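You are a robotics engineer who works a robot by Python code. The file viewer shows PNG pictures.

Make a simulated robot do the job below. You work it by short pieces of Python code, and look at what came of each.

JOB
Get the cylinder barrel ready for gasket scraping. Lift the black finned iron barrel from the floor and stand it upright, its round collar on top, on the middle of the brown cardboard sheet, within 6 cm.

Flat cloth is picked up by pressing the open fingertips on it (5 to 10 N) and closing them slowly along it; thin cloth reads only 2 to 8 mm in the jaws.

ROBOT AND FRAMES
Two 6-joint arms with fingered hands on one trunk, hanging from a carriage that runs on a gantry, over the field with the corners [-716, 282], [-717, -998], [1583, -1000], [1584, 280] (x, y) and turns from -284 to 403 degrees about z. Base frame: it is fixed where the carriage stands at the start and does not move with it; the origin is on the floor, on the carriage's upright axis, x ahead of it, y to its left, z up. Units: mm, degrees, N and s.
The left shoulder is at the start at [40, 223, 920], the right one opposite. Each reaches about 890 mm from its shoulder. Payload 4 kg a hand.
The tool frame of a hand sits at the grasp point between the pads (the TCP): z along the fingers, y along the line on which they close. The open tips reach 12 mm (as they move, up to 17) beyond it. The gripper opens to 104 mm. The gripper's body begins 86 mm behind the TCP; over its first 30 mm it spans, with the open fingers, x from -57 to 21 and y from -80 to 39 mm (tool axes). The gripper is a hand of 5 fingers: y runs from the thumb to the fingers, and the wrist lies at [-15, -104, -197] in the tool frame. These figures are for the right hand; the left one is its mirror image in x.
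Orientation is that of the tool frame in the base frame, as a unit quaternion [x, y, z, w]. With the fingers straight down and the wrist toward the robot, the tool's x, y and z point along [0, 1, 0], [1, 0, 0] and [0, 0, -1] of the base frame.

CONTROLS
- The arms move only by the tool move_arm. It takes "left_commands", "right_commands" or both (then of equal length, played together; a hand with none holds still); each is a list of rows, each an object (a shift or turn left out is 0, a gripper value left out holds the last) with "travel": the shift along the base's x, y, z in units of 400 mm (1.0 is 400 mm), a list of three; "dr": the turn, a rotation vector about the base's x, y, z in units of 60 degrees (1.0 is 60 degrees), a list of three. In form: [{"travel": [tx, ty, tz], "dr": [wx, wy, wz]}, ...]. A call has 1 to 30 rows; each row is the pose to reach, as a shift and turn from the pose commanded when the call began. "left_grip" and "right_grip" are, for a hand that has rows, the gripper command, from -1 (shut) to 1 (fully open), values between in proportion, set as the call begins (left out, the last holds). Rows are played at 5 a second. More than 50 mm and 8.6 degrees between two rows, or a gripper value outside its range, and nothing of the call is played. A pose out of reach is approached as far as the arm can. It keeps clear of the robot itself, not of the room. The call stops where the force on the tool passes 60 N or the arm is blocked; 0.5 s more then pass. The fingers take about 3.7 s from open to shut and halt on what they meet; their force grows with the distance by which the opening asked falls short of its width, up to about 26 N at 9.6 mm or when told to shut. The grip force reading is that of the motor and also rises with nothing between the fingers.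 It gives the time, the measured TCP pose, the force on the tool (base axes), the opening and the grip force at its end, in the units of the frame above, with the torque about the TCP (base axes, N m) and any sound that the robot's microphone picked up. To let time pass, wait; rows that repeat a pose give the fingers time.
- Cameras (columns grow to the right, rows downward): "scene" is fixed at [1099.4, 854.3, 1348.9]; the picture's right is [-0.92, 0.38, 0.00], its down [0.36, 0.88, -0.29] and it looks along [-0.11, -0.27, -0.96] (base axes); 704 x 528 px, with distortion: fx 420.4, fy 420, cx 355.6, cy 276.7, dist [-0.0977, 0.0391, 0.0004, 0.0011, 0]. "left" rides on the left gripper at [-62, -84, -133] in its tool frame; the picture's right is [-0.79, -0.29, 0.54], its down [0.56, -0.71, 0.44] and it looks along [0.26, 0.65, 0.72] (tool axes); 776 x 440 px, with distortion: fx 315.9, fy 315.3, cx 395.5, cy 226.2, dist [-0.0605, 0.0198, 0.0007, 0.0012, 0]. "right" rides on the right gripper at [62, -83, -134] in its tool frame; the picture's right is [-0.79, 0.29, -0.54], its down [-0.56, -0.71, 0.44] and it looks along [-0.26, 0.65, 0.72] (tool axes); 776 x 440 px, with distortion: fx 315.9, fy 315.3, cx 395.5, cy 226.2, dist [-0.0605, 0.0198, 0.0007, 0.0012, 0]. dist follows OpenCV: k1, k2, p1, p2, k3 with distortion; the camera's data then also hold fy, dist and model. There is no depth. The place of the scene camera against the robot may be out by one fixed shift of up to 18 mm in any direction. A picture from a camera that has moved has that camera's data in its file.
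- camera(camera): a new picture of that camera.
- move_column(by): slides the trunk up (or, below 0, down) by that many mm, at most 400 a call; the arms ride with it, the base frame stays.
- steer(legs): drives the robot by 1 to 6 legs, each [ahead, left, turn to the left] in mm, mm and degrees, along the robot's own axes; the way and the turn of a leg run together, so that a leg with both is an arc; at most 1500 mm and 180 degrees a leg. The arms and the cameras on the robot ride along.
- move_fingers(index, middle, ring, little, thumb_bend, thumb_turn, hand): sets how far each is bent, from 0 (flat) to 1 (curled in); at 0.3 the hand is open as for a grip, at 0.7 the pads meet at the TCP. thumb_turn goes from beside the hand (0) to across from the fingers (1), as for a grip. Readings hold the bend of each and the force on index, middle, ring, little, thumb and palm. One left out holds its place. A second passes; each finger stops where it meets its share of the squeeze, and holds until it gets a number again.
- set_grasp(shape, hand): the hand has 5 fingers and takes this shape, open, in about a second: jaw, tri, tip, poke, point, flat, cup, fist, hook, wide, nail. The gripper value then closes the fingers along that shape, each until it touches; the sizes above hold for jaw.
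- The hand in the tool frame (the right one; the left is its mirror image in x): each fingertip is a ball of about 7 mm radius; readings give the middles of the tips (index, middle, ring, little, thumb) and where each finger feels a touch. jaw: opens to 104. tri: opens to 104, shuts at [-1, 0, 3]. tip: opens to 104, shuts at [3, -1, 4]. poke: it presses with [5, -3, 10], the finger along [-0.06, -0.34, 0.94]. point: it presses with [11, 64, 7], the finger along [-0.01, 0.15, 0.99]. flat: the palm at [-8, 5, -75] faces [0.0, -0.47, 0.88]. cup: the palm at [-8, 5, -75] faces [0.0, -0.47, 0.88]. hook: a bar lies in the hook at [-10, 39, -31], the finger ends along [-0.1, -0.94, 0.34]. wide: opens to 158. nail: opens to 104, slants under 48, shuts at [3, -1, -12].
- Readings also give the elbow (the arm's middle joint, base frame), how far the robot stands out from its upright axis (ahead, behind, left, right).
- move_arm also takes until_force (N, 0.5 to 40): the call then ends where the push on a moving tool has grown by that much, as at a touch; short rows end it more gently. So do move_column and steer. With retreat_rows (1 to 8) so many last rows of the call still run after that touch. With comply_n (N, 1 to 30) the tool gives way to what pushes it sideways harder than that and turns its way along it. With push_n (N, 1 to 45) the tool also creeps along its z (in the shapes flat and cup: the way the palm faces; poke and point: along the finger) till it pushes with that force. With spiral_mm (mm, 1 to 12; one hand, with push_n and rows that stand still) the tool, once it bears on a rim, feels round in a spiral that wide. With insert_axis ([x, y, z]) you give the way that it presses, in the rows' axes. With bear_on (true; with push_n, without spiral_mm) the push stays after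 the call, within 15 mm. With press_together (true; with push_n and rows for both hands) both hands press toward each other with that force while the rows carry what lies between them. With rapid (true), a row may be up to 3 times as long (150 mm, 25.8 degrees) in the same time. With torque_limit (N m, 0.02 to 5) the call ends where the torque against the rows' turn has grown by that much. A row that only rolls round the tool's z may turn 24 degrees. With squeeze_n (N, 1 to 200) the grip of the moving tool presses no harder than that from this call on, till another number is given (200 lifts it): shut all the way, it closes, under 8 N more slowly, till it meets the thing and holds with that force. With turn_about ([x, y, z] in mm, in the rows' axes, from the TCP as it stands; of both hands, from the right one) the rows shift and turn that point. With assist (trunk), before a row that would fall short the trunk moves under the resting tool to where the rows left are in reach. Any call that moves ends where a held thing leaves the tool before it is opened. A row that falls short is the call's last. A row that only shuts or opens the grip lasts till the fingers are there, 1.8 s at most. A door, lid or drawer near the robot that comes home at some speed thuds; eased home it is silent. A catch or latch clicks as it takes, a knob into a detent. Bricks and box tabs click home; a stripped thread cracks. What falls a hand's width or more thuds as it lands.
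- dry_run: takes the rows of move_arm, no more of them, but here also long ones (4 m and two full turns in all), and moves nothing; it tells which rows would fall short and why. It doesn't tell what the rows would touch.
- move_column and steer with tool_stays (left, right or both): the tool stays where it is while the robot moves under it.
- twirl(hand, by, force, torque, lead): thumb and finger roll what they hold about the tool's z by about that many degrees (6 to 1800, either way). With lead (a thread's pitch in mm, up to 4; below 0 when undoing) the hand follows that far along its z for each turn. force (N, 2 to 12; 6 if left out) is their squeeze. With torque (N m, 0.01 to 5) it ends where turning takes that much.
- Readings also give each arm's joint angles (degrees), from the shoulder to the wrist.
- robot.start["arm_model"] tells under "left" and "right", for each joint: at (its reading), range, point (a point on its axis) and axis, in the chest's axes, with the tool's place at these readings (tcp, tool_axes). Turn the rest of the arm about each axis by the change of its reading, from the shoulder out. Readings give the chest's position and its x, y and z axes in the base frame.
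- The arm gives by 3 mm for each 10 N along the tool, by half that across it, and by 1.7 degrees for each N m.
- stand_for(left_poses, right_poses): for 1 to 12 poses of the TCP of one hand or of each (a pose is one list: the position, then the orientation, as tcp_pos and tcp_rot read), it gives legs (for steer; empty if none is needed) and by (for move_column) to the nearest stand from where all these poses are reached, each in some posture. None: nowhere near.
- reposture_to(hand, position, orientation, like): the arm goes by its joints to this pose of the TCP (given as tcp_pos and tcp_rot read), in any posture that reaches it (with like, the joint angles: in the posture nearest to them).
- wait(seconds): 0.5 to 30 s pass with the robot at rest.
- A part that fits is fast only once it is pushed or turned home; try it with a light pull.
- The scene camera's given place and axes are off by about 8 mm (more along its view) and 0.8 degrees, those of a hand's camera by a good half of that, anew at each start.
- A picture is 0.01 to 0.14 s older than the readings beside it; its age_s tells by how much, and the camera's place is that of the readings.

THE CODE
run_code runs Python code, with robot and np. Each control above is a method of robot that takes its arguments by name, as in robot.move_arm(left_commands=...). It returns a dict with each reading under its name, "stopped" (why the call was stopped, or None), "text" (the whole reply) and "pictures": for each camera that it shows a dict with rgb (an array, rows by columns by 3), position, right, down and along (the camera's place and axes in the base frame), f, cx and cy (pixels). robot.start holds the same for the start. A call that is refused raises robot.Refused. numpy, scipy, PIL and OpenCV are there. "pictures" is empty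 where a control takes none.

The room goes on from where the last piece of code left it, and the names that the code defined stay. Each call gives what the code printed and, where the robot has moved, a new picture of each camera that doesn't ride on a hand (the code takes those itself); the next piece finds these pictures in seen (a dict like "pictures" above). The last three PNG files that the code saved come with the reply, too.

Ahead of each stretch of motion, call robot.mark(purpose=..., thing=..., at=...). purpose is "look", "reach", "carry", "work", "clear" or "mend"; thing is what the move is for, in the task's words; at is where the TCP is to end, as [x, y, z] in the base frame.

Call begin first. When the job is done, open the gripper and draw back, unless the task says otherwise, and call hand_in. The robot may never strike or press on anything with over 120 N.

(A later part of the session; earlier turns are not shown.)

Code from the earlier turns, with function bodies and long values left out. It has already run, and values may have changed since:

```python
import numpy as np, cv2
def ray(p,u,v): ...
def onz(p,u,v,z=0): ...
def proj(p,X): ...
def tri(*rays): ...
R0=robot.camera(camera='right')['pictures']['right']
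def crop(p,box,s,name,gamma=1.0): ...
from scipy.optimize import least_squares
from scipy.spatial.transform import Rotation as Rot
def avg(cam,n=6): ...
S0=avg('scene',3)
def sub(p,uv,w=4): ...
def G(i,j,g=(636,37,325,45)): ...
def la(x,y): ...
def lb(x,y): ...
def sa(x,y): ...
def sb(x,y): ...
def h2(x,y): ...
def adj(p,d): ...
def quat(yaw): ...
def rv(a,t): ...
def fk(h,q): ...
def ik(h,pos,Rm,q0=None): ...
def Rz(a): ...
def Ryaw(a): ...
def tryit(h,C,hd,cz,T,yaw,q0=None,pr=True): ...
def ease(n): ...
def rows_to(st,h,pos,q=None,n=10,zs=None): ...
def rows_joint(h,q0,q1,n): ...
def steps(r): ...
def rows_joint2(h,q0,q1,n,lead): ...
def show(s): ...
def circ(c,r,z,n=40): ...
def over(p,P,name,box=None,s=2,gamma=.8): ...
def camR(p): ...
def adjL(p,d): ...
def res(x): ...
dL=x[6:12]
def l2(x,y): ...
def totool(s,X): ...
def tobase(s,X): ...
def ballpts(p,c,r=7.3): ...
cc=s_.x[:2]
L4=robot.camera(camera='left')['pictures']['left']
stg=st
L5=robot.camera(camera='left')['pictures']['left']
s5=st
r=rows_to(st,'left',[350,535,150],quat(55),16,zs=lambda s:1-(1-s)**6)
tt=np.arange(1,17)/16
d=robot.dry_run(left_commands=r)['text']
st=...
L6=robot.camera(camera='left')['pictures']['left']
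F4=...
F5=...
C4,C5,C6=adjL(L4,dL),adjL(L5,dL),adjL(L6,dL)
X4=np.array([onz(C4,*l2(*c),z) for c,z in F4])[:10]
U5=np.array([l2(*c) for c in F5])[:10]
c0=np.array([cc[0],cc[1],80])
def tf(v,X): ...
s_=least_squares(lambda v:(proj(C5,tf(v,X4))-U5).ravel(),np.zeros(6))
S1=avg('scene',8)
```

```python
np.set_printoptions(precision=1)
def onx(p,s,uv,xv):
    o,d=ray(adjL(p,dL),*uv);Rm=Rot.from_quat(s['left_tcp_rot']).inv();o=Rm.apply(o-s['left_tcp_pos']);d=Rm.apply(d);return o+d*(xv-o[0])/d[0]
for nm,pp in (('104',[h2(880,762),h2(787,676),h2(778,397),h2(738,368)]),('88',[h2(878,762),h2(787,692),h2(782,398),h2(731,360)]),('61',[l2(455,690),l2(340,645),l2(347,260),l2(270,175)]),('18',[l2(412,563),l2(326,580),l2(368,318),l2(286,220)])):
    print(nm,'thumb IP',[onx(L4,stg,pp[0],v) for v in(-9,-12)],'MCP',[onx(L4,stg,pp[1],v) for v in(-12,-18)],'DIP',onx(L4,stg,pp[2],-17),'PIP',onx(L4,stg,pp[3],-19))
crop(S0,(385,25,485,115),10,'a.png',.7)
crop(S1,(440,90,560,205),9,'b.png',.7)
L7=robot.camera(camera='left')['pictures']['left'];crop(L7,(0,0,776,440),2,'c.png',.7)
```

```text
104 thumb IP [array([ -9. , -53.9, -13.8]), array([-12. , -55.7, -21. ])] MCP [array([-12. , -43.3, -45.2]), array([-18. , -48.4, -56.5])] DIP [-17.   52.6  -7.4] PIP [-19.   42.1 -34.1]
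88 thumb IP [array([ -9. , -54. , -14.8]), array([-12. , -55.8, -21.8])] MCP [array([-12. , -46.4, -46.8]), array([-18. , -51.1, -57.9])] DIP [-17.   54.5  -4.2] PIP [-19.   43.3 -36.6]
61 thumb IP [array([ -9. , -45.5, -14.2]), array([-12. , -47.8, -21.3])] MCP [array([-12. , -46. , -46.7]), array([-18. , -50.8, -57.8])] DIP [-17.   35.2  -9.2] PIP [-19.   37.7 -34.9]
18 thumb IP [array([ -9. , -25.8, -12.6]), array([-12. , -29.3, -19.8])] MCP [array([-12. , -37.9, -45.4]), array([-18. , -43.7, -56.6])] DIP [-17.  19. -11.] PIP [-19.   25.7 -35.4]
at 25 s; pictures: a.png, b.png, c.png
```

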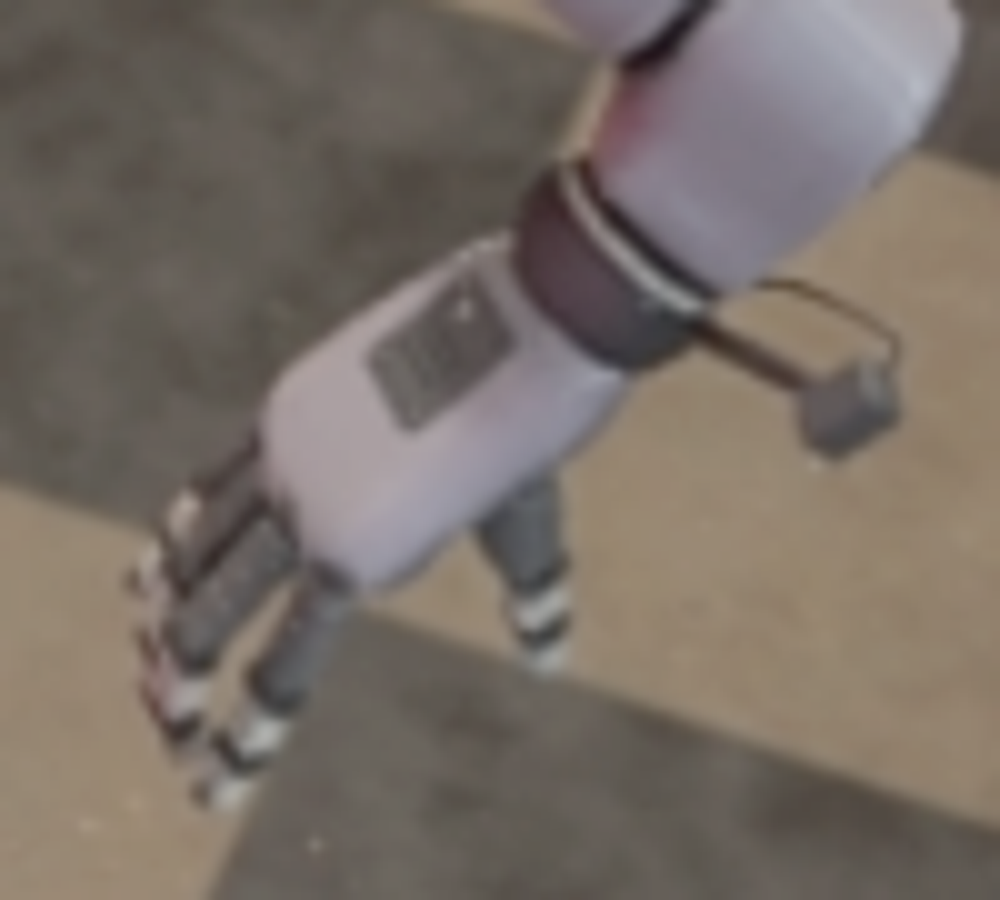

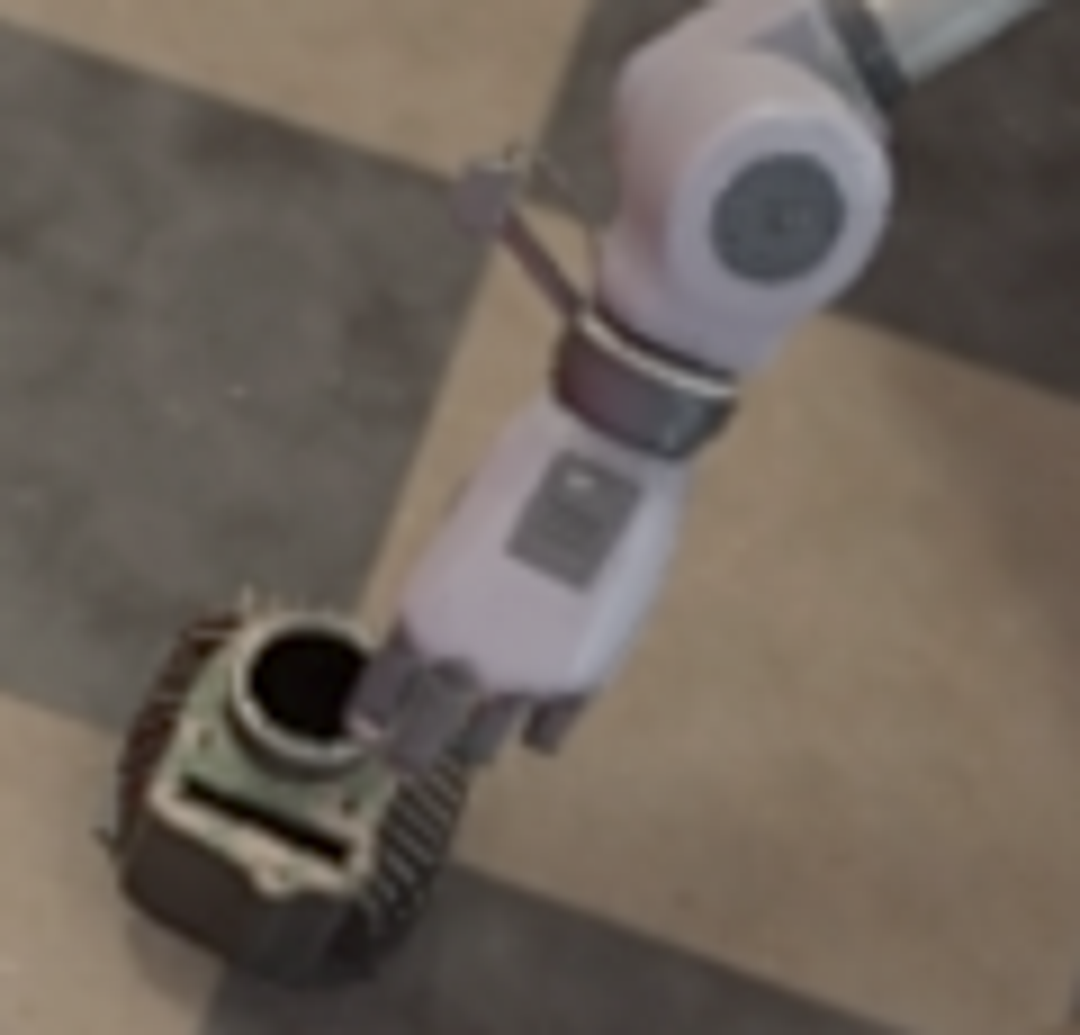

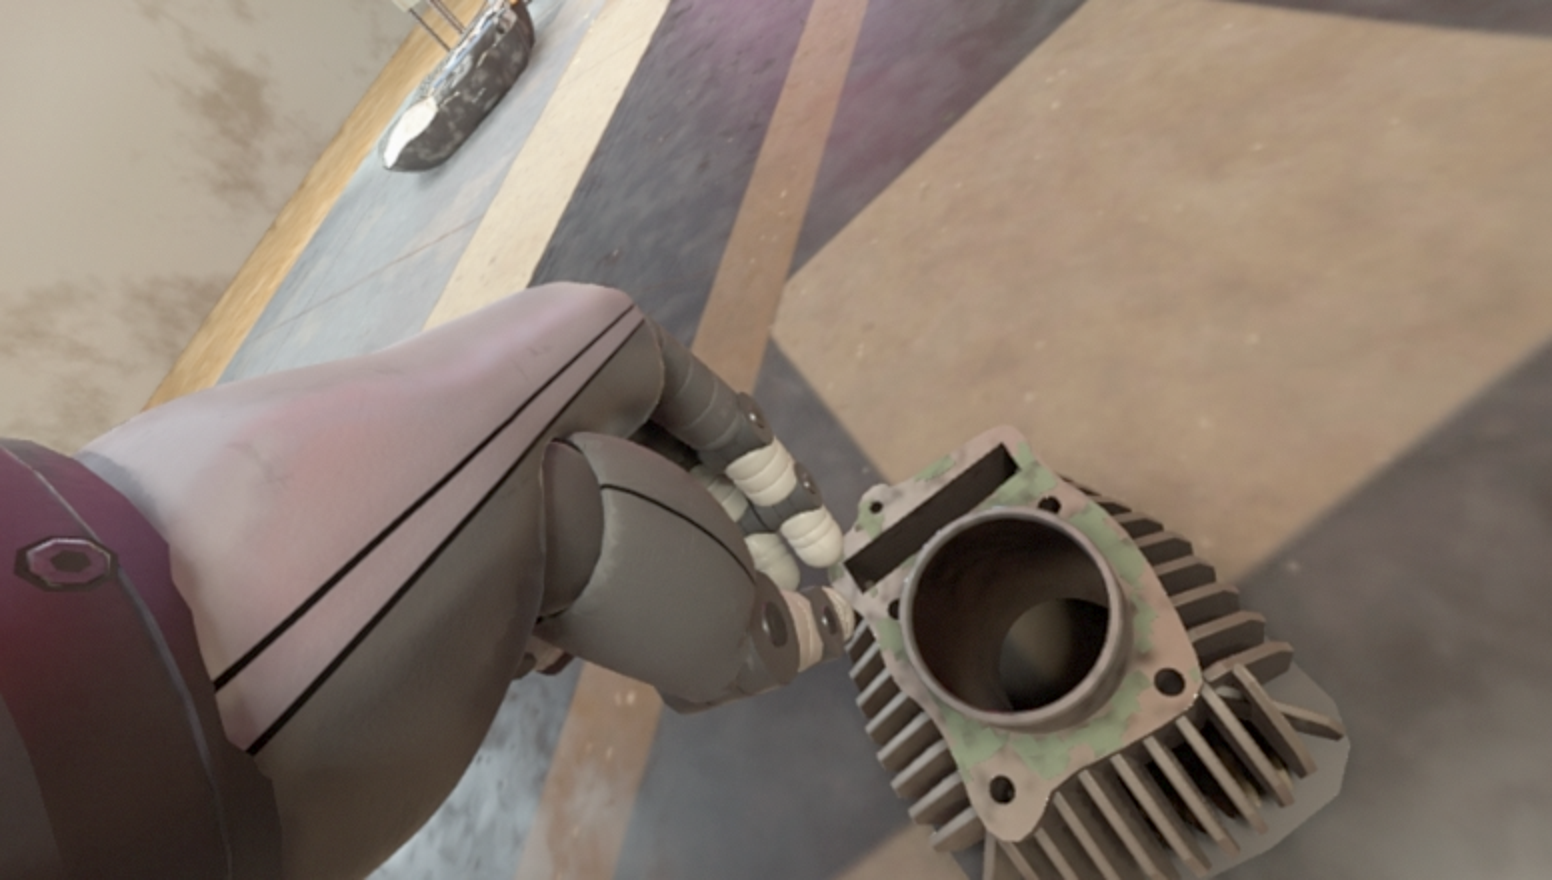

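```python
R1=avg('right',4);crop(R1,(0,0,776,440),2,'r.png',.7)
print(proj(R1,[[428,266,50],[415,308,135]]))
crop(R0,(0,290,110,440),6,'a.png',.5)
```

```text
[[   -33046.8    -45472. ]
 [-31367750.8 -51154459.7]]
at 25 s; pictures: r.png, a.png
```

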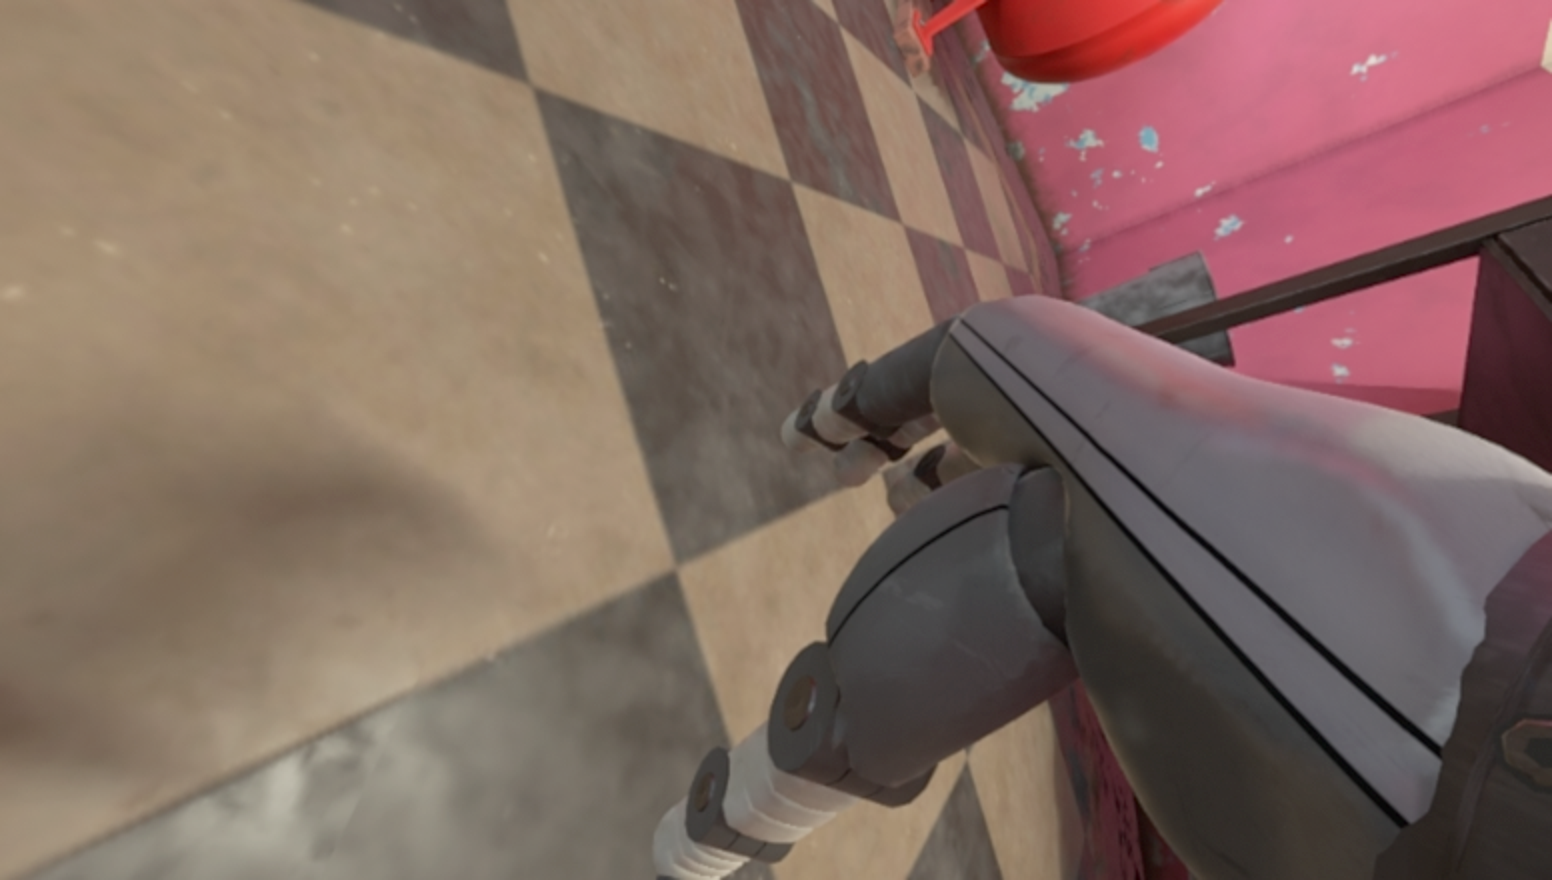

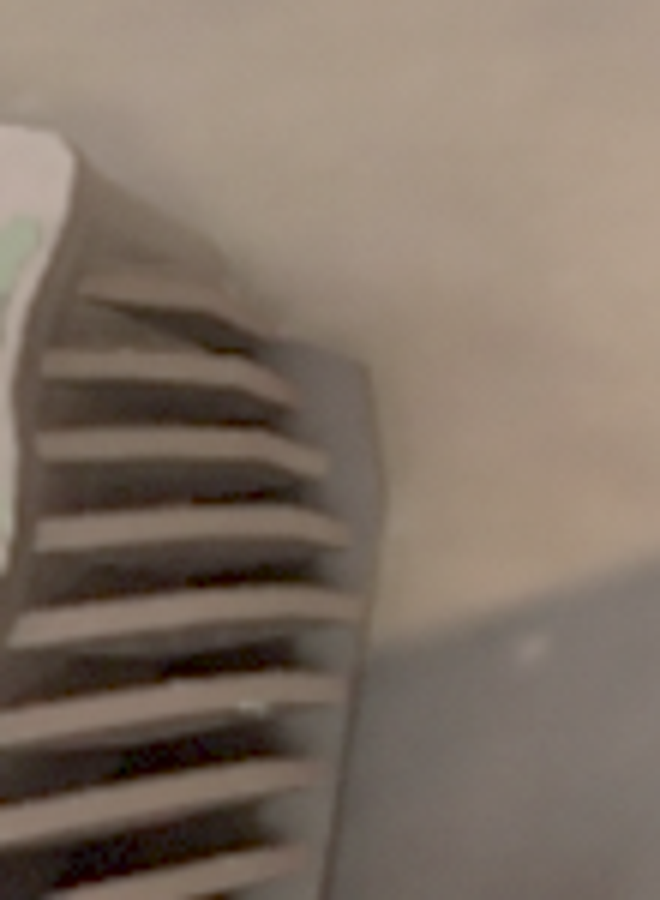

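```python
C7=adjL(L7,dL)
P=np.array([onz(C7,*h2(*c),91) for c in [(901,615),(912,565),(950,522),(1005,505),(1060,520),(1103,558),(1124,615),(1112,675),(1075,715),(1020,729),(960,712),(917,670)]])
s_=least_squares(lambda c:np.linalg.norm(P[:,:2]-c[:2],axis=1)-c[2],[430,260,30]);print('outer',s_.x,np.abs(s_.fun).max());cc=s_.x[:2]
P=np.array([onz(C7,*h2(*c),91) for c in [(914,615),(1005,517),(1109,615),(1020,711)]]);print('inner r',np.linalg.norm(P[:,:2]-cc,axis=1))
ang=41.4;U=np.array([np.cos(np.radians(ang)),np.sin(np.radians(ang))]);V=np.array([-U[1],U[0]])
for c in [(992,428),(940,458),(893,484),(875,484),(861,497),(857,516),(842,540)]:
    X=onz(C7,*h2(*c),71)[:2]-cc;print(c,X@U,X@V)
def RT(yaw,pitch): return Ryaw(yaw)@Rot.from_euler('x',pitch,degrees=True).as_matrix()
def pose6(c,yaw,th,lift=0,p0=-3):
    # barrel centre c, tool yaw, barrel tilt th about its far edge
    f=np.array([np.cos(np.radians(yaw)),np.sin(np.radians(yaw)),0]);E=np.r_[c,lift]+68*f;t=np.radians(th)
    return E+f*(-112*np.cos(t)+61*np.sin(t))+[0,0,112*np.sin(t)+61*np.cos(t)],RT(yaw,p0+th)
def ikw(C,hd,T,Rm,q0,cz=834):
    o=np.array([C[0],C[1],cz]);q,e=ik('left',Rz(-hd)@(T-o),Rz(-hd)@Rm,q0);return q,e,fk('left',q)[2]@Rz(hd).T+o
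print(RT(0,20))
print([(a,round(np.linalg.norm(fk('left',[0,0,0,a,0,0,0])[2][5]-[40,223,0]))) for a in range(0,60,5)])
q0=[0,10,0,50,-40,-50,120]
for C,hd in [((830,240),115),((850,240),125),((870,260),135),((800,200),110)]:
    for th,l in ((0,80),(0,0),(28,0),(28,30)):
        q,e,P=ikw(C,hd,*pose6(cc,ang+180,th,l),q0);print(C,hd,th,l,q,round(e,1))
for C,hd in [((1130,272),0),((1160,272),-10)]:
  for yaw in (65,80,95):
    for th,l in ((28,30),(28,3),(14,3),(0,3),(0,80)):
        q,e,P=ikw(C,hd,*pose6([1479,806],yaw,th,l),q0);print(C,hd,yaw,th,l,q,round(e,1),P[3],P[5])
```

```text
outer [424.7 265.7  31.5] 1.0967905871338388
inner r [26.9 28.  27.7 27.3]
(992, 428) 63.76783122064061 -33.177417386755124
(940, 458) 67.32749755762677 -11.88571660072472
(893, 484) 71.0850484575034 8.071644201778765
(875, 484) 76.28127242372392 13.854351114728592
(861, 497) 75.50560178869979 21.2685220785344
(857, 516) 69.59180148286983 26.547731277667975
(842, 540) 65.0517775387943 36.45336691329461
[[ 0.   0.9 -0.3]
 [ 1.   0.   0. ]
 [ 0.  -0.3 -0.9]]
[(0, 656), (5, 658), (10, 659), (15, 658), (20, 657), (25, 654), (30, 650), (35, 644), (40, 638), (45, 630), (50, 621), (55, 611)]
(830, 240) 115 0 80 [-17.9  -8.7   0.   72.9 -49.  -74.9 126.7] 0.0
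(830, 240) 115 0 0 [ -7.6  -6.4   0.   44.6 -51.7 -63.2 141.6] 0.0
(830, 240) 115 28 0 [-23.2   7.5   0.   80.6  -5.1 -61.3 111.7] 0.0
(830, 240) 115 28 30 [-26.2   8.3   0.   89.   -4.1 -66.7 111.6] 0.0
(850, 240) 125 0 80 [-11.3 -10.8   0.   66.5 -54.6 -71.  121.2] 0.0
(850, 240) 125 0 0 [ -0.   -8.    0.   35.3 -58.9 -59.7 139.3] 0.0
(850, 240) 125 28 0 [-13.2   4.3   0.   74.1  -8.7 -62.7 101.4] 0.0
(850, 240) 125 28 30 [-15.9   4.8   0.   82.7  -7.8 -68.5 100.6] 0.0
(870, 260) 135 0 80 [ -6.9 -12.3   0.   61.4 -59.5 -66.2 116.3] 0.0
(870, 260) 135 0 0 [  5.9  -8.9   0.   26.7 -66.4 -55.2 138.4] 0.0
(870, 260) 135 28 0 [ -5.2   1.7   0.   67.1 -11.7 -61.6  92.1] 0.0
(870, 260) 135 28 30 [ -7.9   1.8   0.   76.1 -11.  -67.9  90.8] 0.0
(800, 200) 110 0 80 [-16.5 -11.6   0.   71.4 -49.8 -78.1 130.9] 0.0
(800, 200) 110 0 0 [ -5.9  -8.7   0.   42.7 -50.9 -66.4 145.7] 0.0
(800, 200) 110 28 0 [-23.8   3.8   0.   81.6  -8.5 -62.7 117. ] 0.0
(800, 200) 110 28 30 [-26.7   4.3   0.   89.9  -7.8 -68.1 116.4] 0.0
(1130, 272) 0 65 28 30 [  7.8  25.2   0.   47.1  18.4 -51.3  51.6] 0.0 [1242.2  641.3  529.6] [1459.7  800.   359.3]
(1130, 272) 0 65 28 3 [ 15.9  23.2   0.   30.   17.9 -42.1  46.7] 0.0 [1285.5  630.3  538. ] [1459.7  800.   332.3]
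(1130, 272) 0 65 14 3 [  5.1  17.2   0.   38.5 -11.6 -33.   74.3] 0.0 [1229.3  596.8  509.3] [1427.   730.   302.8]
(1130, 272) 0 65 0 3 [  6.4  14.1   0.   20.1 -69.5 -23.4 130. ] 0.0 [1236.9  578.9  505.7] [1398.3  668.6  255.5]
(1130, 272) 0 65 0 80 [ -8.9  14.7   0.   60.9 -35.  -41.8  93.7] 0.0 [1148.5  582.2  500.5] [1398.3  668.6  332.5]
(1130, 272) 0 80 28 30 [  7.8  24.7   0.   47.2  15.8 -54.   67.9] 0.0 [1242.3  638.5  528.3] [1461.8  795.2  359.3]
(1130, 272) 0 80 28 3 [ 15.6  22.7   0.   30.4  14.7 -44.7  64. ] 0.0 [1284.2  627.6  536.3] [1461.8  795.2  332.3]
(1130, 272) 0 80 14 3 [  9.1  15.9   0.   33.8 -15.7 -38.8  90.1] 0.0 [1252.   589.   511.9] [1448.4  719.2  302.8]
(1130, 272) 0 80 0 3 [ 18.5  12.1   0.    2.  -70.  -29.3 142. ] 0.3 [1305.3  567.   524.5] [1436.5  652.4  255.8]
(1130, 272) 0 80 0 80 [ -2.8  12.2   0.   56.4 -35.3 -52.5 103. ] 0.0 [1183.8  567.5  496.6] [1436.6  652.4  332.5]
(1130, 272) 0 95 28 30 [  8.1  24.2   0.   47.   14.3 -57.1  83.4] 0.0 [1244.3  635.9  527.5] [1465.2  791.2  359.3]
(1130, 272) 0 95 28 3 [ 15.8  22.2   0.   30.1  12.7 -47.6  80.1] 0.0 [1286.   625.2  535.9] [1465.2  791.2  332.3]
(1130, 272) 0 95 14 3 [ 15.3  14.9   0.   25.3 -17.3 -42.8 103.8] 0.0 [1286.6  583.4  521.1] [1471.9  714.2  302.8]
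(1130, 272) 0 95 0 3 [ 22.3  10.1   0.    2.  -54.5 -38.  138.7] 15.6 [1326.2  555.3  532. ] [1467.8  645.1  269.1]
(1130, 272) 0 95 0 80 [  4.7  10.7   0.   48.8 -33.9 -61.3 112.5] 0.0 [1227.8  558.6  499.5] [1477.8  646.7  332.5]
(1160, 272) -10 65 28 30 [-14.   33.9   0.   61.6  28.9 -47.4  64.3] 0.0 [1232.4  680.5  549.5] [1459.6  800.   359.3]
(1160, 272) -10 65 28 3 [ -7.9  31.    0.   50.7  28.4 -42.8  59.1] 0.0 [1258.2  661.   537.7] [1459.6  800.   332.3]
(1160, 272) -10 65 14 3 [-12.8  23.    0.   51.5  -5.8 -33.6  86. ] 0.0 [1221.6  624.3  518.5] [1427.   730.   302.8]
(1160, 272) -10 65 0 3 [-10.   17.4   0.   34.9 -55.4 -27.1 129.9] 0.0 [1229.1  590.7  505.4] [1398.3  668.6  255.5]
(1160, 272) -10 65 0 80 [-24.   20.5   0.   68.6 -31.6 -43.4 107.6] 0.0 [1157.2  621.2  527.2] [1398.3  668.6  332.5]
(1160, 272) -10 80 28 30 [-13.8  33.4   0.   61.9  26.9 -50.7  80.3] 0.0 [1232.3  678.1  547.9] [1461.8  795.2  359.3]
(1160, 272) -10 80 28 3 [ -7.9  30.5   0.   51.   25.9 -45.8  75.6] 0.0 [1257.7  658.6  536.2] [1461.8  795.2  332.3]
(1160, 272) -10 80 14 3 [ -9.5  22.    0.   50.   -6.4 -41.6  98.4] 0.0 [1237.8  615.5  514.3] [1448.4  719.2  302.8]
(1160, 272) -10 80 0 3 [ -4.   15.1   0.   32.5 -43.7 -37.5 128.3] 0.0 [1260.2  571.9  500.5] [1436.6  652.4  255.5]
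(1160, 272) -10 80 0 80 [-18.1  18.4   0.   67.  -27.5 -55.3 112.6] 0.0 [1185.3  604.1  514.2] [1436.6  652.4  332.5]
(1160, 272) -10 95 28 30 [-13.4  33.    0.   62.1  26.1 -54.2  95.3] 0.0 [1233.6  675.8  546.3] [1465.2  791.2  359.3]
(1160, 272) -10 95 28 3 [ -7.6  30.1   0.   51.1  24.7 -49.3  91. ] 0.0 [1258.8  656.4  535. ] [1465.2  791.2  332.3]
(1160, 272) -10 95 14 3 [ -5.3  21.3   0.   46.9  -4.9 -48.7 109.2] 0.0 [1260.2  607.9  512.1] [1471.9  714.2  302.8]
(1160, 272) -10 95 0 3 [  4.8  14.1   0.   23.3 -36.9 -44.3 133. ] 0.0 [1309.8  557.3  504. ] [1477.8  646.7  255.5]
(1160, 272) -10 95 0 80 [-11.3  17.4   0.   62.8 -23.2 -65.4 119.1] 0.0 [1221.6  591.8  506. ] [1477.8  646.7  332.5]
at 25 s; pictures: none, as the robot has not moved
```

```python
def arcleg(cur,goal):
    th=np.radians(goal[2]-cur[2]);d=Rz(-cur[2])[:2,:2]@(np.array(goal[:2],float)-cur[:2])
    Vm=np.eye(2) if abs(th)<1e-6 else np.array([[np.sin(th),-(1-np.cos(th))],[1-np.cos(th),np.sin(th)]])/th
    return np.linalg.solve(Vm,d).tolist()+[float(np.degrees(th))]
def sweep(cur,leg,pts_,n=8):
    for s in np.linspace(0,1,n+1)[1:]:
        th=np.radians(leg[2])*s+1e-9;Vm=np.array([[np.sin(th),-(1-np.cos(th))],[1-np.cos(th),np.sin(th)]])/th
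        c=np.array(cur[:2])+Rz(cur[2])[:2,:2]@Vm@(np.array(leg[:2])*s);h=cur[2]+leg[2]*s
        print(c.round(),round(h),[ (c+Rz(h)[:2,:2]@p).round().tolist() for p in pts_])
cur=st['robot x, y, heading'];leg=arcleg(cur,[825,225,115]);print(leg)
sweep(cur,leg,[(140,-369),(-290,-310),(415,308)])
print('bench',onz(R1,*h2(1140,335)),onz(R1,*h2(1075,305)),onz(R1,*h2(1460,420),100))
```

```text
[749.0665011489391, -684.3224469590642, 114.80000000000001]
[105. -71.] 15 [[333.0, -393.0], [-98.0, -444.0], [429.0, 331.0]]
[ 224. -116.] 29 [[524.0, -371.0], [119.0, -527.0], [438.0, 354.0]]
[ 349. -130.] 43 [[704.0, -303.0], [350.0, -554.0], [440.0, 379.0]]
[ 474. -112.] 58 [[861.0, -192.0], [581.0, -523.0], [437.0, 403.0]]
[591. -64.] 72 [[986.0, -45.0], [796.0, -436.0], [427.0, 426.0]]
[693.  12.] 86 [[1070.0, 127.0], [984.0, -298.0], [412.0, 446.0]]
[772. 110.] 101 [[1109.0, 316.0], [1131.0, -118.0], [393.0, 461.0]]
[825. 225.] 115 [[1100.0, 508.0], [1229.0, 93.0], [370.0, 471.0]]
bench [ 5599.3 -5699.8     0. ] [ 2111.9 -1996.8     0. ] [-423.3  448.6  100. ]
at 25 s; pictures: none, as the robot has not moved
```

```python
Tg=np.r_[cc+47*U,61]
robot.mark(purpose='mend',thing='black finned iron barrel, to take it by the bore and flat wall',at=Tg.tolist())
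st=robot.steer(legs=[leg]);show(st)
qg=Rot.from_matrix(RT(ang+180,-3)).as_quat().tolist()
r=rows_to(st,'left',[Tg[0],Tg[1],125],qg,14);print(steps(r))
d=robot.dry_run(left_commands=r)['text'];print(d)
```

```text
stopped None
time: 30.0
left_tcp_pos: [359.7, 467.4, 134.7]
left_tcp_rot: [-0.515, 0.857, 0.001, 0.0]
left_ft_force: [0.5, -0.3, -0.4]
left_wrist_torque: [0.0, -0.01, 0.01]
left_grip_width: 0.0
left_gripper_force: 2.9
left_shape: tri
left_bend: [0.7, 0.71, 0.99, 1.0, 0.71, 1.0]
left_finger forces: [0.1, 0.1, 0.0, 0.0, 0.0, 0.0]
left_fingertips: [[-6.5, 6.0, 3.5], [9.9, 0.9, 4.7], [27.8, -5.2, -61.3], [42.5, -8.5, -66.5], [0.3, -4.8, 1.7]]
left_joint angles: [-2.1, -1.2, 0.0, 59.4, -42.8, -33.1, 67.3]
left_elbow: [598.8, 183.1, 485.7]
trunk travel left (down, up): [-7.0, 793.0]
robot x, y, heading: [821.2, 228.9, 115.5]
stands out: [459.0, 302.0, 373.0, 368.0]
chest position: [819.1, 225.7, 833.8]
chest axes: [[-0.4353, 0.9003, -0.0005], [-0.9003, -0.4353, 0.0004], [0.0002, 0.0006, 1.0]]
cut short: leg 1
(np.float64(22.041574832579904), np.float64(7.72686989650326), np.float64(-9.699999999999989))
every row is in reach
left fingertips at the last pose, as now bent (base frame): [[452.0, 299.0, 121.0], [466.0, 289.0, 121.0], [486.0, 284.0, 186.0], [498.0, 275.0, 190.0], [464.0, 302.0, 123.0]]
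at 30 s; pictures: scene
```

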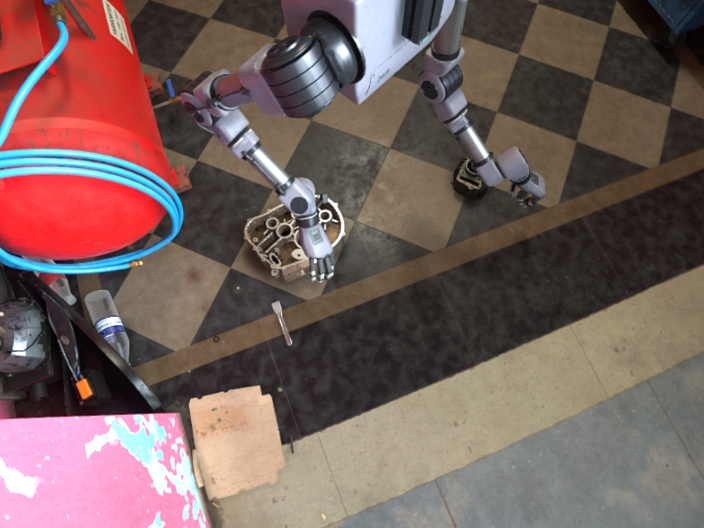

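```python
st=robot.move_arm(left_commands=r,left_grip=0.27);show(st)
L8=robot.camera(camera='left')['pictures']['left']
over(adjL(L8,dL),circ(cc,31.3,91),'l.png',box=(280,80,680,440),s=3,gamma=.65)
```

```text
stopped None
time: 33.3
left_tcp_pos: [460.8, 298.8, 124.3]
left_tcp_rot: [0.911, -0.412, -0.01, 0.023]
left_ft_force: [-0.2, -0.5, 0.2]
left_wrist_torque: [-0.01, 0.01, -0.04]
left_grip_width: 65.5
left_gripper_force: 0.0
left_shape: tri
left_bend: [0.45, 0.45, 0.95, 0.96, 0.46, 0.99]
left_finger forces: [0.0, 0.0, 0.1, 0.0, 0.0, 0.0]
left_fingertips: [[-8.8, 40.5, 4.3], [10.1, 41.0, 3.7], [26.2, -7.0, -54.9], [42.1, -10.2, -62.5], [-0.2, -41.1, 3.4]]
left_joint angles: [-14.5, -10.6, 0.0, 65.9, -51.9, -73.0, 129.9]
left_elbow: [683.5, 144.0, 497.2]
left joints allow a turn about the tool's z of: [90.0, -60.0]
trunk travel left (down, up): [-7.0, 793.0]
robot x, y, heading: [821.3, 229.2, 115.5]
stands out: [327.0, 302.0, 357.0, 369.0]
chest position: [818.5, 227.0, 834.7]
chest axes: [[-0.4354, 0.9002, -0.0001], [-0.9002, -0.4354, 0.0001], [0.0, 0.0001, 1.0]]
at 33 s; pictures: scene, l.png
```

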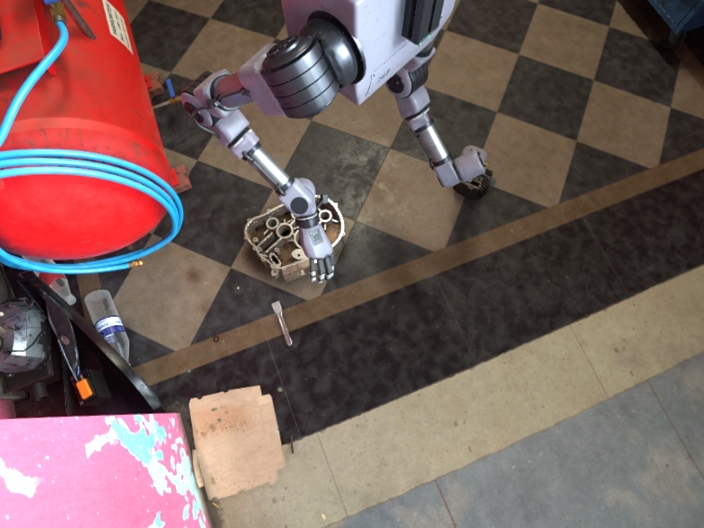

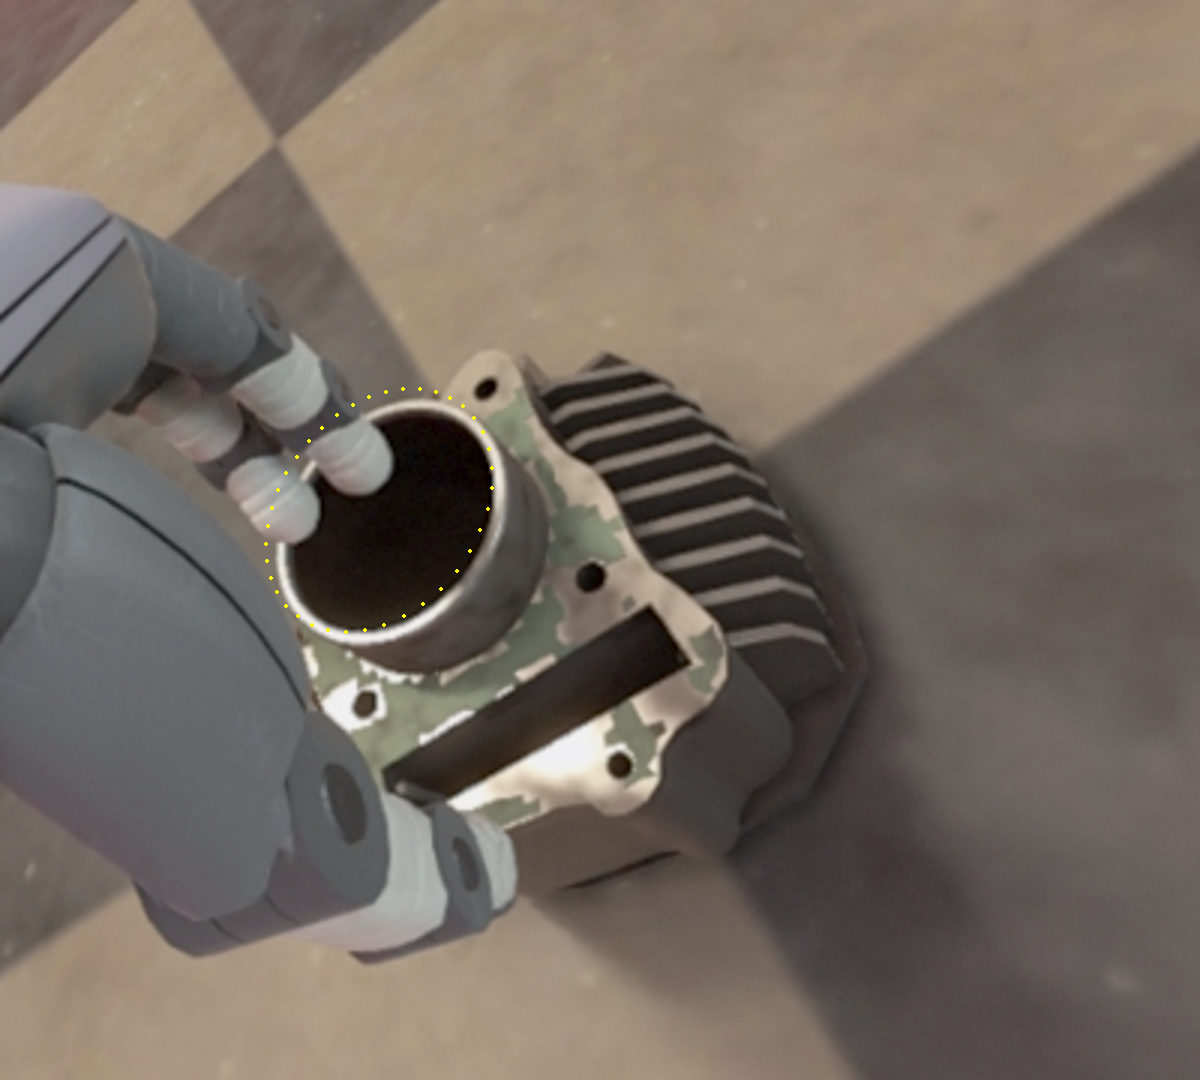

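```python
def l8(x,y): return (280+x/3-.5,80+y/3-.5)
C8=adjL(L8,dL)
for nm,a,b in [('h2',l8(486,388),h2(1002,789)),('h4',l8(620,765),h2(876,507)),('so',l8(691,663),l2(427,450)),('si',l8(650,604),l2(459,494)),('col',l8(392,521),h2(1012,616))]:
    X,e=tri(ray(C8,*a),ray(C7,*b));print(nm,X,e[0])
P=np.array([onz(C8,*l8(*c),90) for c in [(276,565),(297,620),(365,643),(430,618),(487,555),(507,485),(487,425),(430,398),(375,410)]])
s_=least_squares(lambda c:np.linalg.norm(P[:,:2]-c[:2],axis=1)-c[2],[430,260,30]);print('outer',s_.x,np.abs(s_.fun).max());c8=s_.x[:2]
for c,z in [((728,660),70),((712,703),70),((665,745),70),((625,815),70),((580,802),70),((510,828),70),((691,663),70),((450,800),70),((792,738),3),((778,780),3),((745,810),3),((715,857),0),((678,853),2),((560,889),2)]:
    X=onz(C8,*l8(*c),z)[:2]-c8;print(c,z,round(X@U,1),round(X@V,1))
```

```text
h2 [377.9 268.3  64.8] 0.051253014237842724
h4 [465.4 327.5  65.4] 0.031273636439052586
so [442.8 336.9  65.4] 0.4458878310775947
si [432.  325.5  65. ] 0.782596314991934
col [425.1 265.8  81.8] 0.03680456784379391
outer [426.6 269.2  31.3] 0.5548987933095617
(728, 660) 70 61.8 47.3
(712, 703) 70 67.5 40.5
(665, 745) 70 70.1 28.7
(625, 815) 70 78.0 15.7
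(580, 802) 70 71.9 8.7
(510, 828) 70 69.8 -6.7
(691, 663) 70 58.7 40.9
(450, 800) 70 58.7 -16.9
(792, 738) 3 59.5 45.9
(778, 780) 3 66.5 37.7
(745, 810) 3 69.1 27.2
(715, 857) 0 74.6 14.8
(678, 853) 2 70.5 7.4
(560, 889) 2 65.2 -24.6
at 33 s; pictures: none, as the robot has not moved
```

```python
cc=c8;Tg=np.r_[cc+47.5*U-0.5*V,61]
robot.mark(purpose='mend',thing='barrel, by its bore and flat outer wall',at=Tg.tolist())
st=robot.move_arm(left_commands=rows_to(st,'left',Tg,None,7),until_force=6);show(st)
if not st['stopped']:
    st=robot.move_arm(left_commands=[{'travel':[0,0,0]}]*3,left_grip=-1);show(st)
L9=robot.camera(camera='left')['pictures']['left']
crop(L9,(280,80,680,440),3,'l.png',.65)
```

```text
stopped None
time: 36.3
left_tcp_pos: [462.8, 300.8, 62.0]
left_tcp_rot: [0.911, -0.413, -0.01, 0.023]
left_ft_force: [-0.4, 0.0, 0.4]
left_wrist_torque: [-0.03, 0.04, -0.03]
left_grip_width: 65.5
left_gripper_force: 0.0
left_shape: tri
left_bend: [0.45, 0.45, 0.95, 0.96, 0.46, 0.99]
left_finger forces: [0.0, 0.0, 0.2, 0.0, 0.0, 0.0]
left_fingertips: [[-8.8, 40.5, 4.3], [10.1, 41.0, 3.7], [26.2, -7.0, -54.9], [42.1, -10.2, -62.5], [-0.2, -41.1, 3.4]]
left_joint angles: [-5.5, -8.6, 0.0, 41.9, -54.2, -63.9, 142.8]
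left_elbow: [649.1, 187.7, 495.2]
left joints allow a turn about the tool's z of: [90.0, -50.0]
trunk travel left (down, up): [-7.0, 793.0]
robot x, y, heading: [821.3, 229.2, 115.5]
stands out: [328.0, 302.0, 354.0, 369.0]
chest position: [818.5, 227.1, 834.7]
chest axes: [[-0.4354, 0.9002, 0.0], [-0.9002, -0.4354, 0.0], [0.0, 0.0, 1.0]]
stopped None
time: 38.8
left_tcp_pos: [462.7, 300.5, 61.8]
left_tcp_rot: [0.911, -0.413, -0.01, 0.023]
left_ft_force: [-1.1, 0.1, 0.0]
left_mean force: [-0.24, -0.16, -0.01]
left_wrist_torque: [-0.01, -0.01, 0.01]
left_grip_width: 36.3
left_gripper_force: 18.5
left_shape: tri
left_bend: [0.56, 0.55, 1.0, 1.0, 0.57, 1.0]
left_finger forces: [9.8, 8.2, 0.0, 0.0, 16.7, 0.1]
left_fingertips: [[-8.1, 26.1, 3.6], [10.2, 27.3, 3.8], [27.0, -5.8, -64.0], [42.6, -8.3, -69.2], [0.4, -25.9, 3.3]]
left_touch: [[-9.7, 22.2, 3.9], [11.2, 22.5, 3.7], -, -, [-0.3, -20.9, 3.5]]
left_joint angles: [-5.5, -8.6, 0.0, 41.9, -54.2, -63.9, 142.8]
left_elbow: [649.8, 187.1, 492.1]
left joints allow a turn about the tool's z of: [90.0, -50.0]
trunk travel left (down, up): [-7.0, 793.0]
robot x, y, heading: [821.3, 229.2, 115.5]
stands out: [328.0, 302.0, 348.0, 369.0]
chest position: [818.4, 227.0, 834.7]
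chest axes: [[-0.4354, 0.9002, -0.0001], [-0.9002, -0.4354, 0.0001], [0.0001, 0.0001, 1.0]]
at 39 s; pictures: scene, l.png
```

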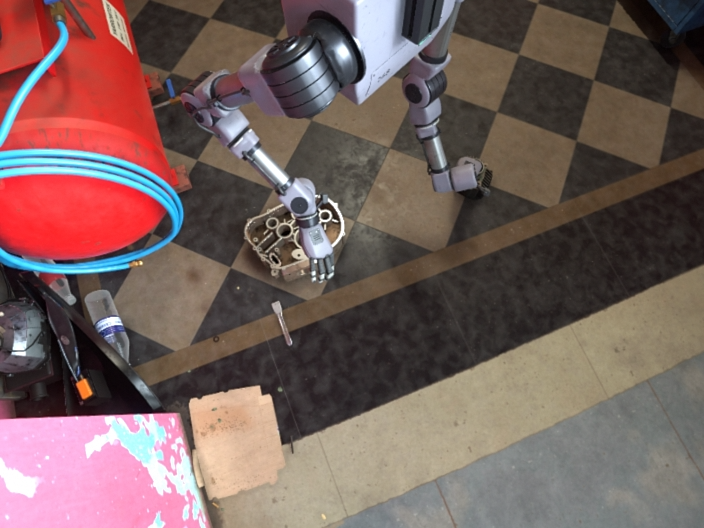

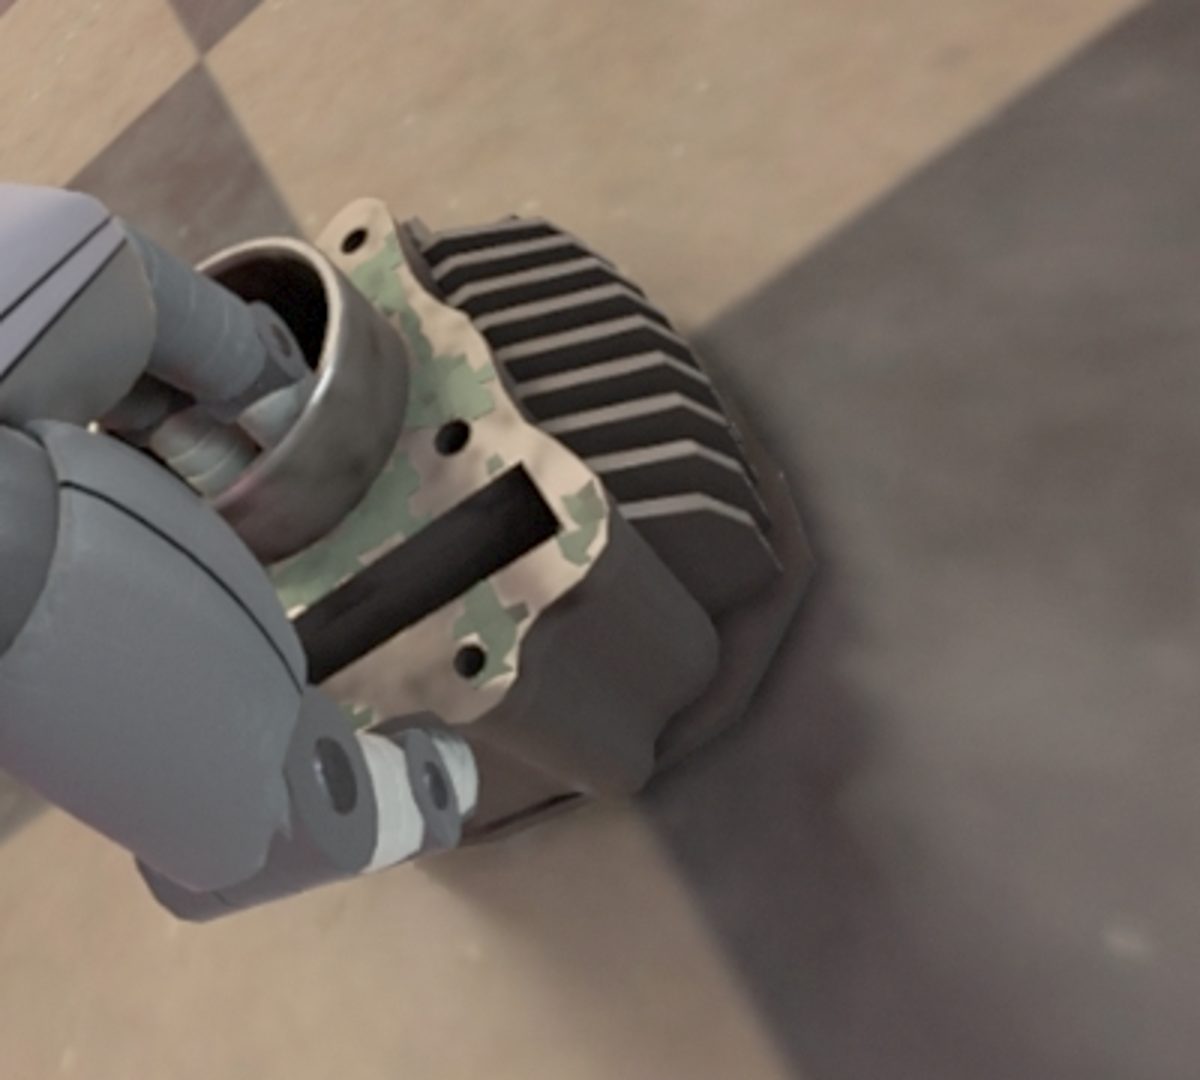

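```python
def brief(s): print(s['stopped'],s['time'],s['left_tcp_pos'],'F',s.get('left_mean force',s['left_ft_force']),'T',s['left_wrist_torque'],'w',s['left_grip_width'],'g',s['left_gripper_force'],s['left_finger forces'],'\n tips',s['left_fingertips'],'\n touch',s.get('left_touch'))
st=robot.wait(seconds=0.7);brief(st)
```

```text
None 39.5 [462.7, 300.5, 61.8] F [-0.78, -0.33, -0.33] T [-0.02, 0.0, -0.02] w 36.3 g 18.3 [9.9, 8.1, 0.0, 0.0, 16.5, 0.0] 
 tips [[-8.1, 26.1, 3.6], [10.2, 27.3, 3.8], [26.5, -4.1, -66.8], [42.8, -7.2, -70.7], [0.4, -25.9, 3.3]] 
 touch [[-9.9, 22.2, 3.7], [12.2, 22.9, 4.4], None, None, [-0.2, -21.2, 3.5]]
at 39 s; pictures: scene
```

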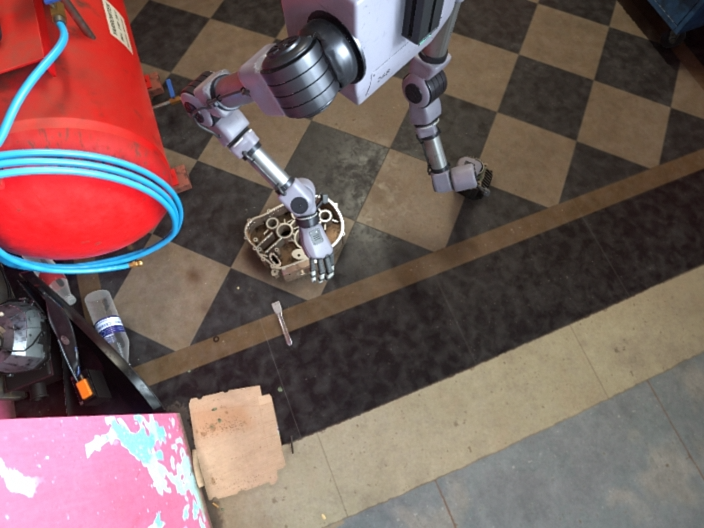

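```python
st=robot.move_fingers(index=1.0,middle=1.0,thumb_bend=1.0,hand='left');brief(st);print(st['left_bend']);print(st['text'].split('\n')[-1])
```

```text
None 40.7 [462.1, 301.0, 64.7] F [0.27, -0.89, 5.19] T [-0.02, -0.02, -0.04] w 38.4 g 10.1 [5.2, 5.2, 0.1, 0.0, 9.3, 0.0] 
 tips [[-7.7, 26.7, 6.9], [10.4, 27.4, 7.8], [26.5, -4.1, -66.8], [42.8, -7.2, -70.7], [0.2, -26.5, 5.3]] 
 touch [[-10.2, 22.4, 6.4], [11.4, 22.0, 7.9], None, None, [-0.1, -20.3, 6.0]]
[0.53, 0.53, 1.0, 1.0, 0.66, 1.0]
chest axes: [[-0.4354, 0.9002, -0.0001], [-0.9002, -0.4354, 0.0002], [0.0002, 0.0002, 1.0]]
at 41 s; pictures: scene
```

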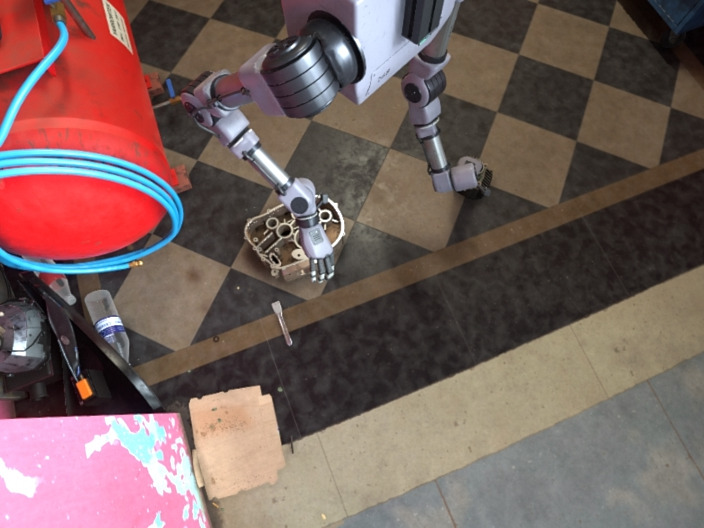

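```python
print(st['left_shape'])
st=robot.move_arm(left_commands=[{'travel':[0,0,0]}]*3,left_grip=-1,squeeze_n=200);brief(st);print(st['left_bend'],st['left_shape'])
```

```text
fingers
None 41.7 [460.6, 301.0, 61.5] F [-0.89, -1.42, 6.99] T [0.08, -0.03, 0.11] w 12.7 g 26.2 [22.5, 18.2, 0.0, 0.1, 37.0, 0.0] 
 tips [[-7.6, 23.1, 5.7], [10.8, 25.2, 7.5], [26.3, -5.7, -63.4], [41.5, -8.0, -68.4], [1.7, -25.9, 4.4]] 
 touch [[-8.7, 20.4, 6.2], [12.1, 21.0, 7.4], None, None, [1.7, -21.9, 6.1]]
[0.55, 0.55, 1.0, 1.0, 0.66, 1.0] tri
at 42 s; pictures: scene
```

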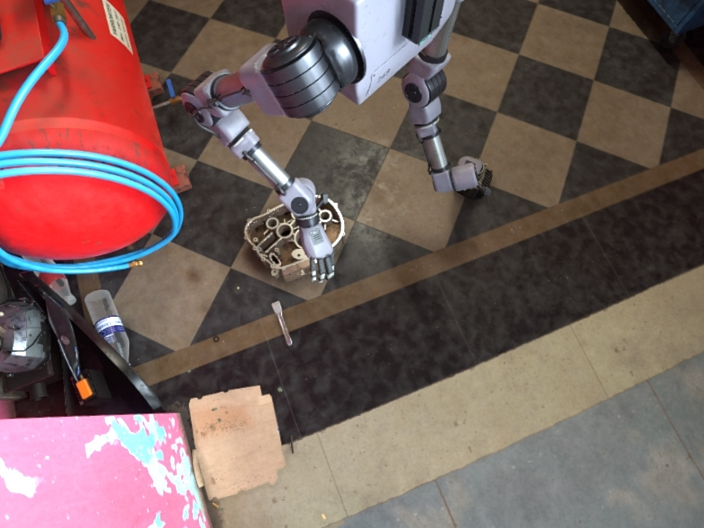

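```python
sg=st;L9=robot.camera(camera='left')['pictures']['left']
Rg=Rot.from_quat(sg['left_tcp_rot']);pg=np.array(sg['left_tcp_pos'])
fw=np.r_[-U,0];ax=np.cross([0,0,1],fw)
E=np.r_[cc,0]+73*fw
TH=20
r=[]
for k in range(1,13):
    th=TH*(1-np.cos(np.pi*min(1,k/10)))/2
    lf=5*min(1,k/4)+17*(1-np.cos(np.pi*max(0,k-6)/6))/2
    p=E+Rot.from_rotvec(ax*th,degrees=True).apply(pg-E)+[0,0,lf]
    r.append({'travel':((p-pg)/400).tolist(),'dr':(ax*th/60).tolist()})
d=robot.dry_run(left_commands=r)['text'];print(d,p)
if d.startswith('every'):
    robot.mark(purpose='carry',thing='black finned iron barrel',at=p.tolist())
    st=robot.move_arm(left_commands=r);brief(st);print(st['left_tcp_rot'],st['left_joint angles'])
L10=robot.camera(camera='left')['pictures']['left'];s10=st
crop(L9,(280,80,680,440),3,'a.png',.65);crop(L10,(280,80,680,440),3,'l.png',.65)
```

```text
every row is in reach
left fingertips at the last pose, as now bent (base frame): [[420.0, 273.0, 108.0], [432.0, 259.0, 107.0], [450.0, 252.0, 184.0], [460.0, 241.0, 188.0], [463.0, 298.0, 124.0]] [439.4 282.3 120.7]
None 45.2 [441.2, 280.6, 120.4] F [-1.1, 0.1, -22.0] T [0.36, -0.42, -0.03] w 10.1 g 25.7 [22.9, 22.7, 0.1, 0.1, 32.9, 0.0] 
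 tips [[-7.6, 23.1, 5.7], [10.0, 27.2, 8.2], [27.5, -5.2, -64.9], [43.3, -7.8, -71.3], [5.0, -25.3, 5.6]] 
 touch [[-9.4, 20.1, 6.3], [11.8, 24.3, 6.5], None, None, [4.5, -20.6, 5.6]]
[0.9, -0.409, 0.062, -0.136] [-20.6, -0.8, 0.0, 80.7, -21.7, -66.9, 115.0]
at 45 s; pictures: scene, a.png, l.png
```

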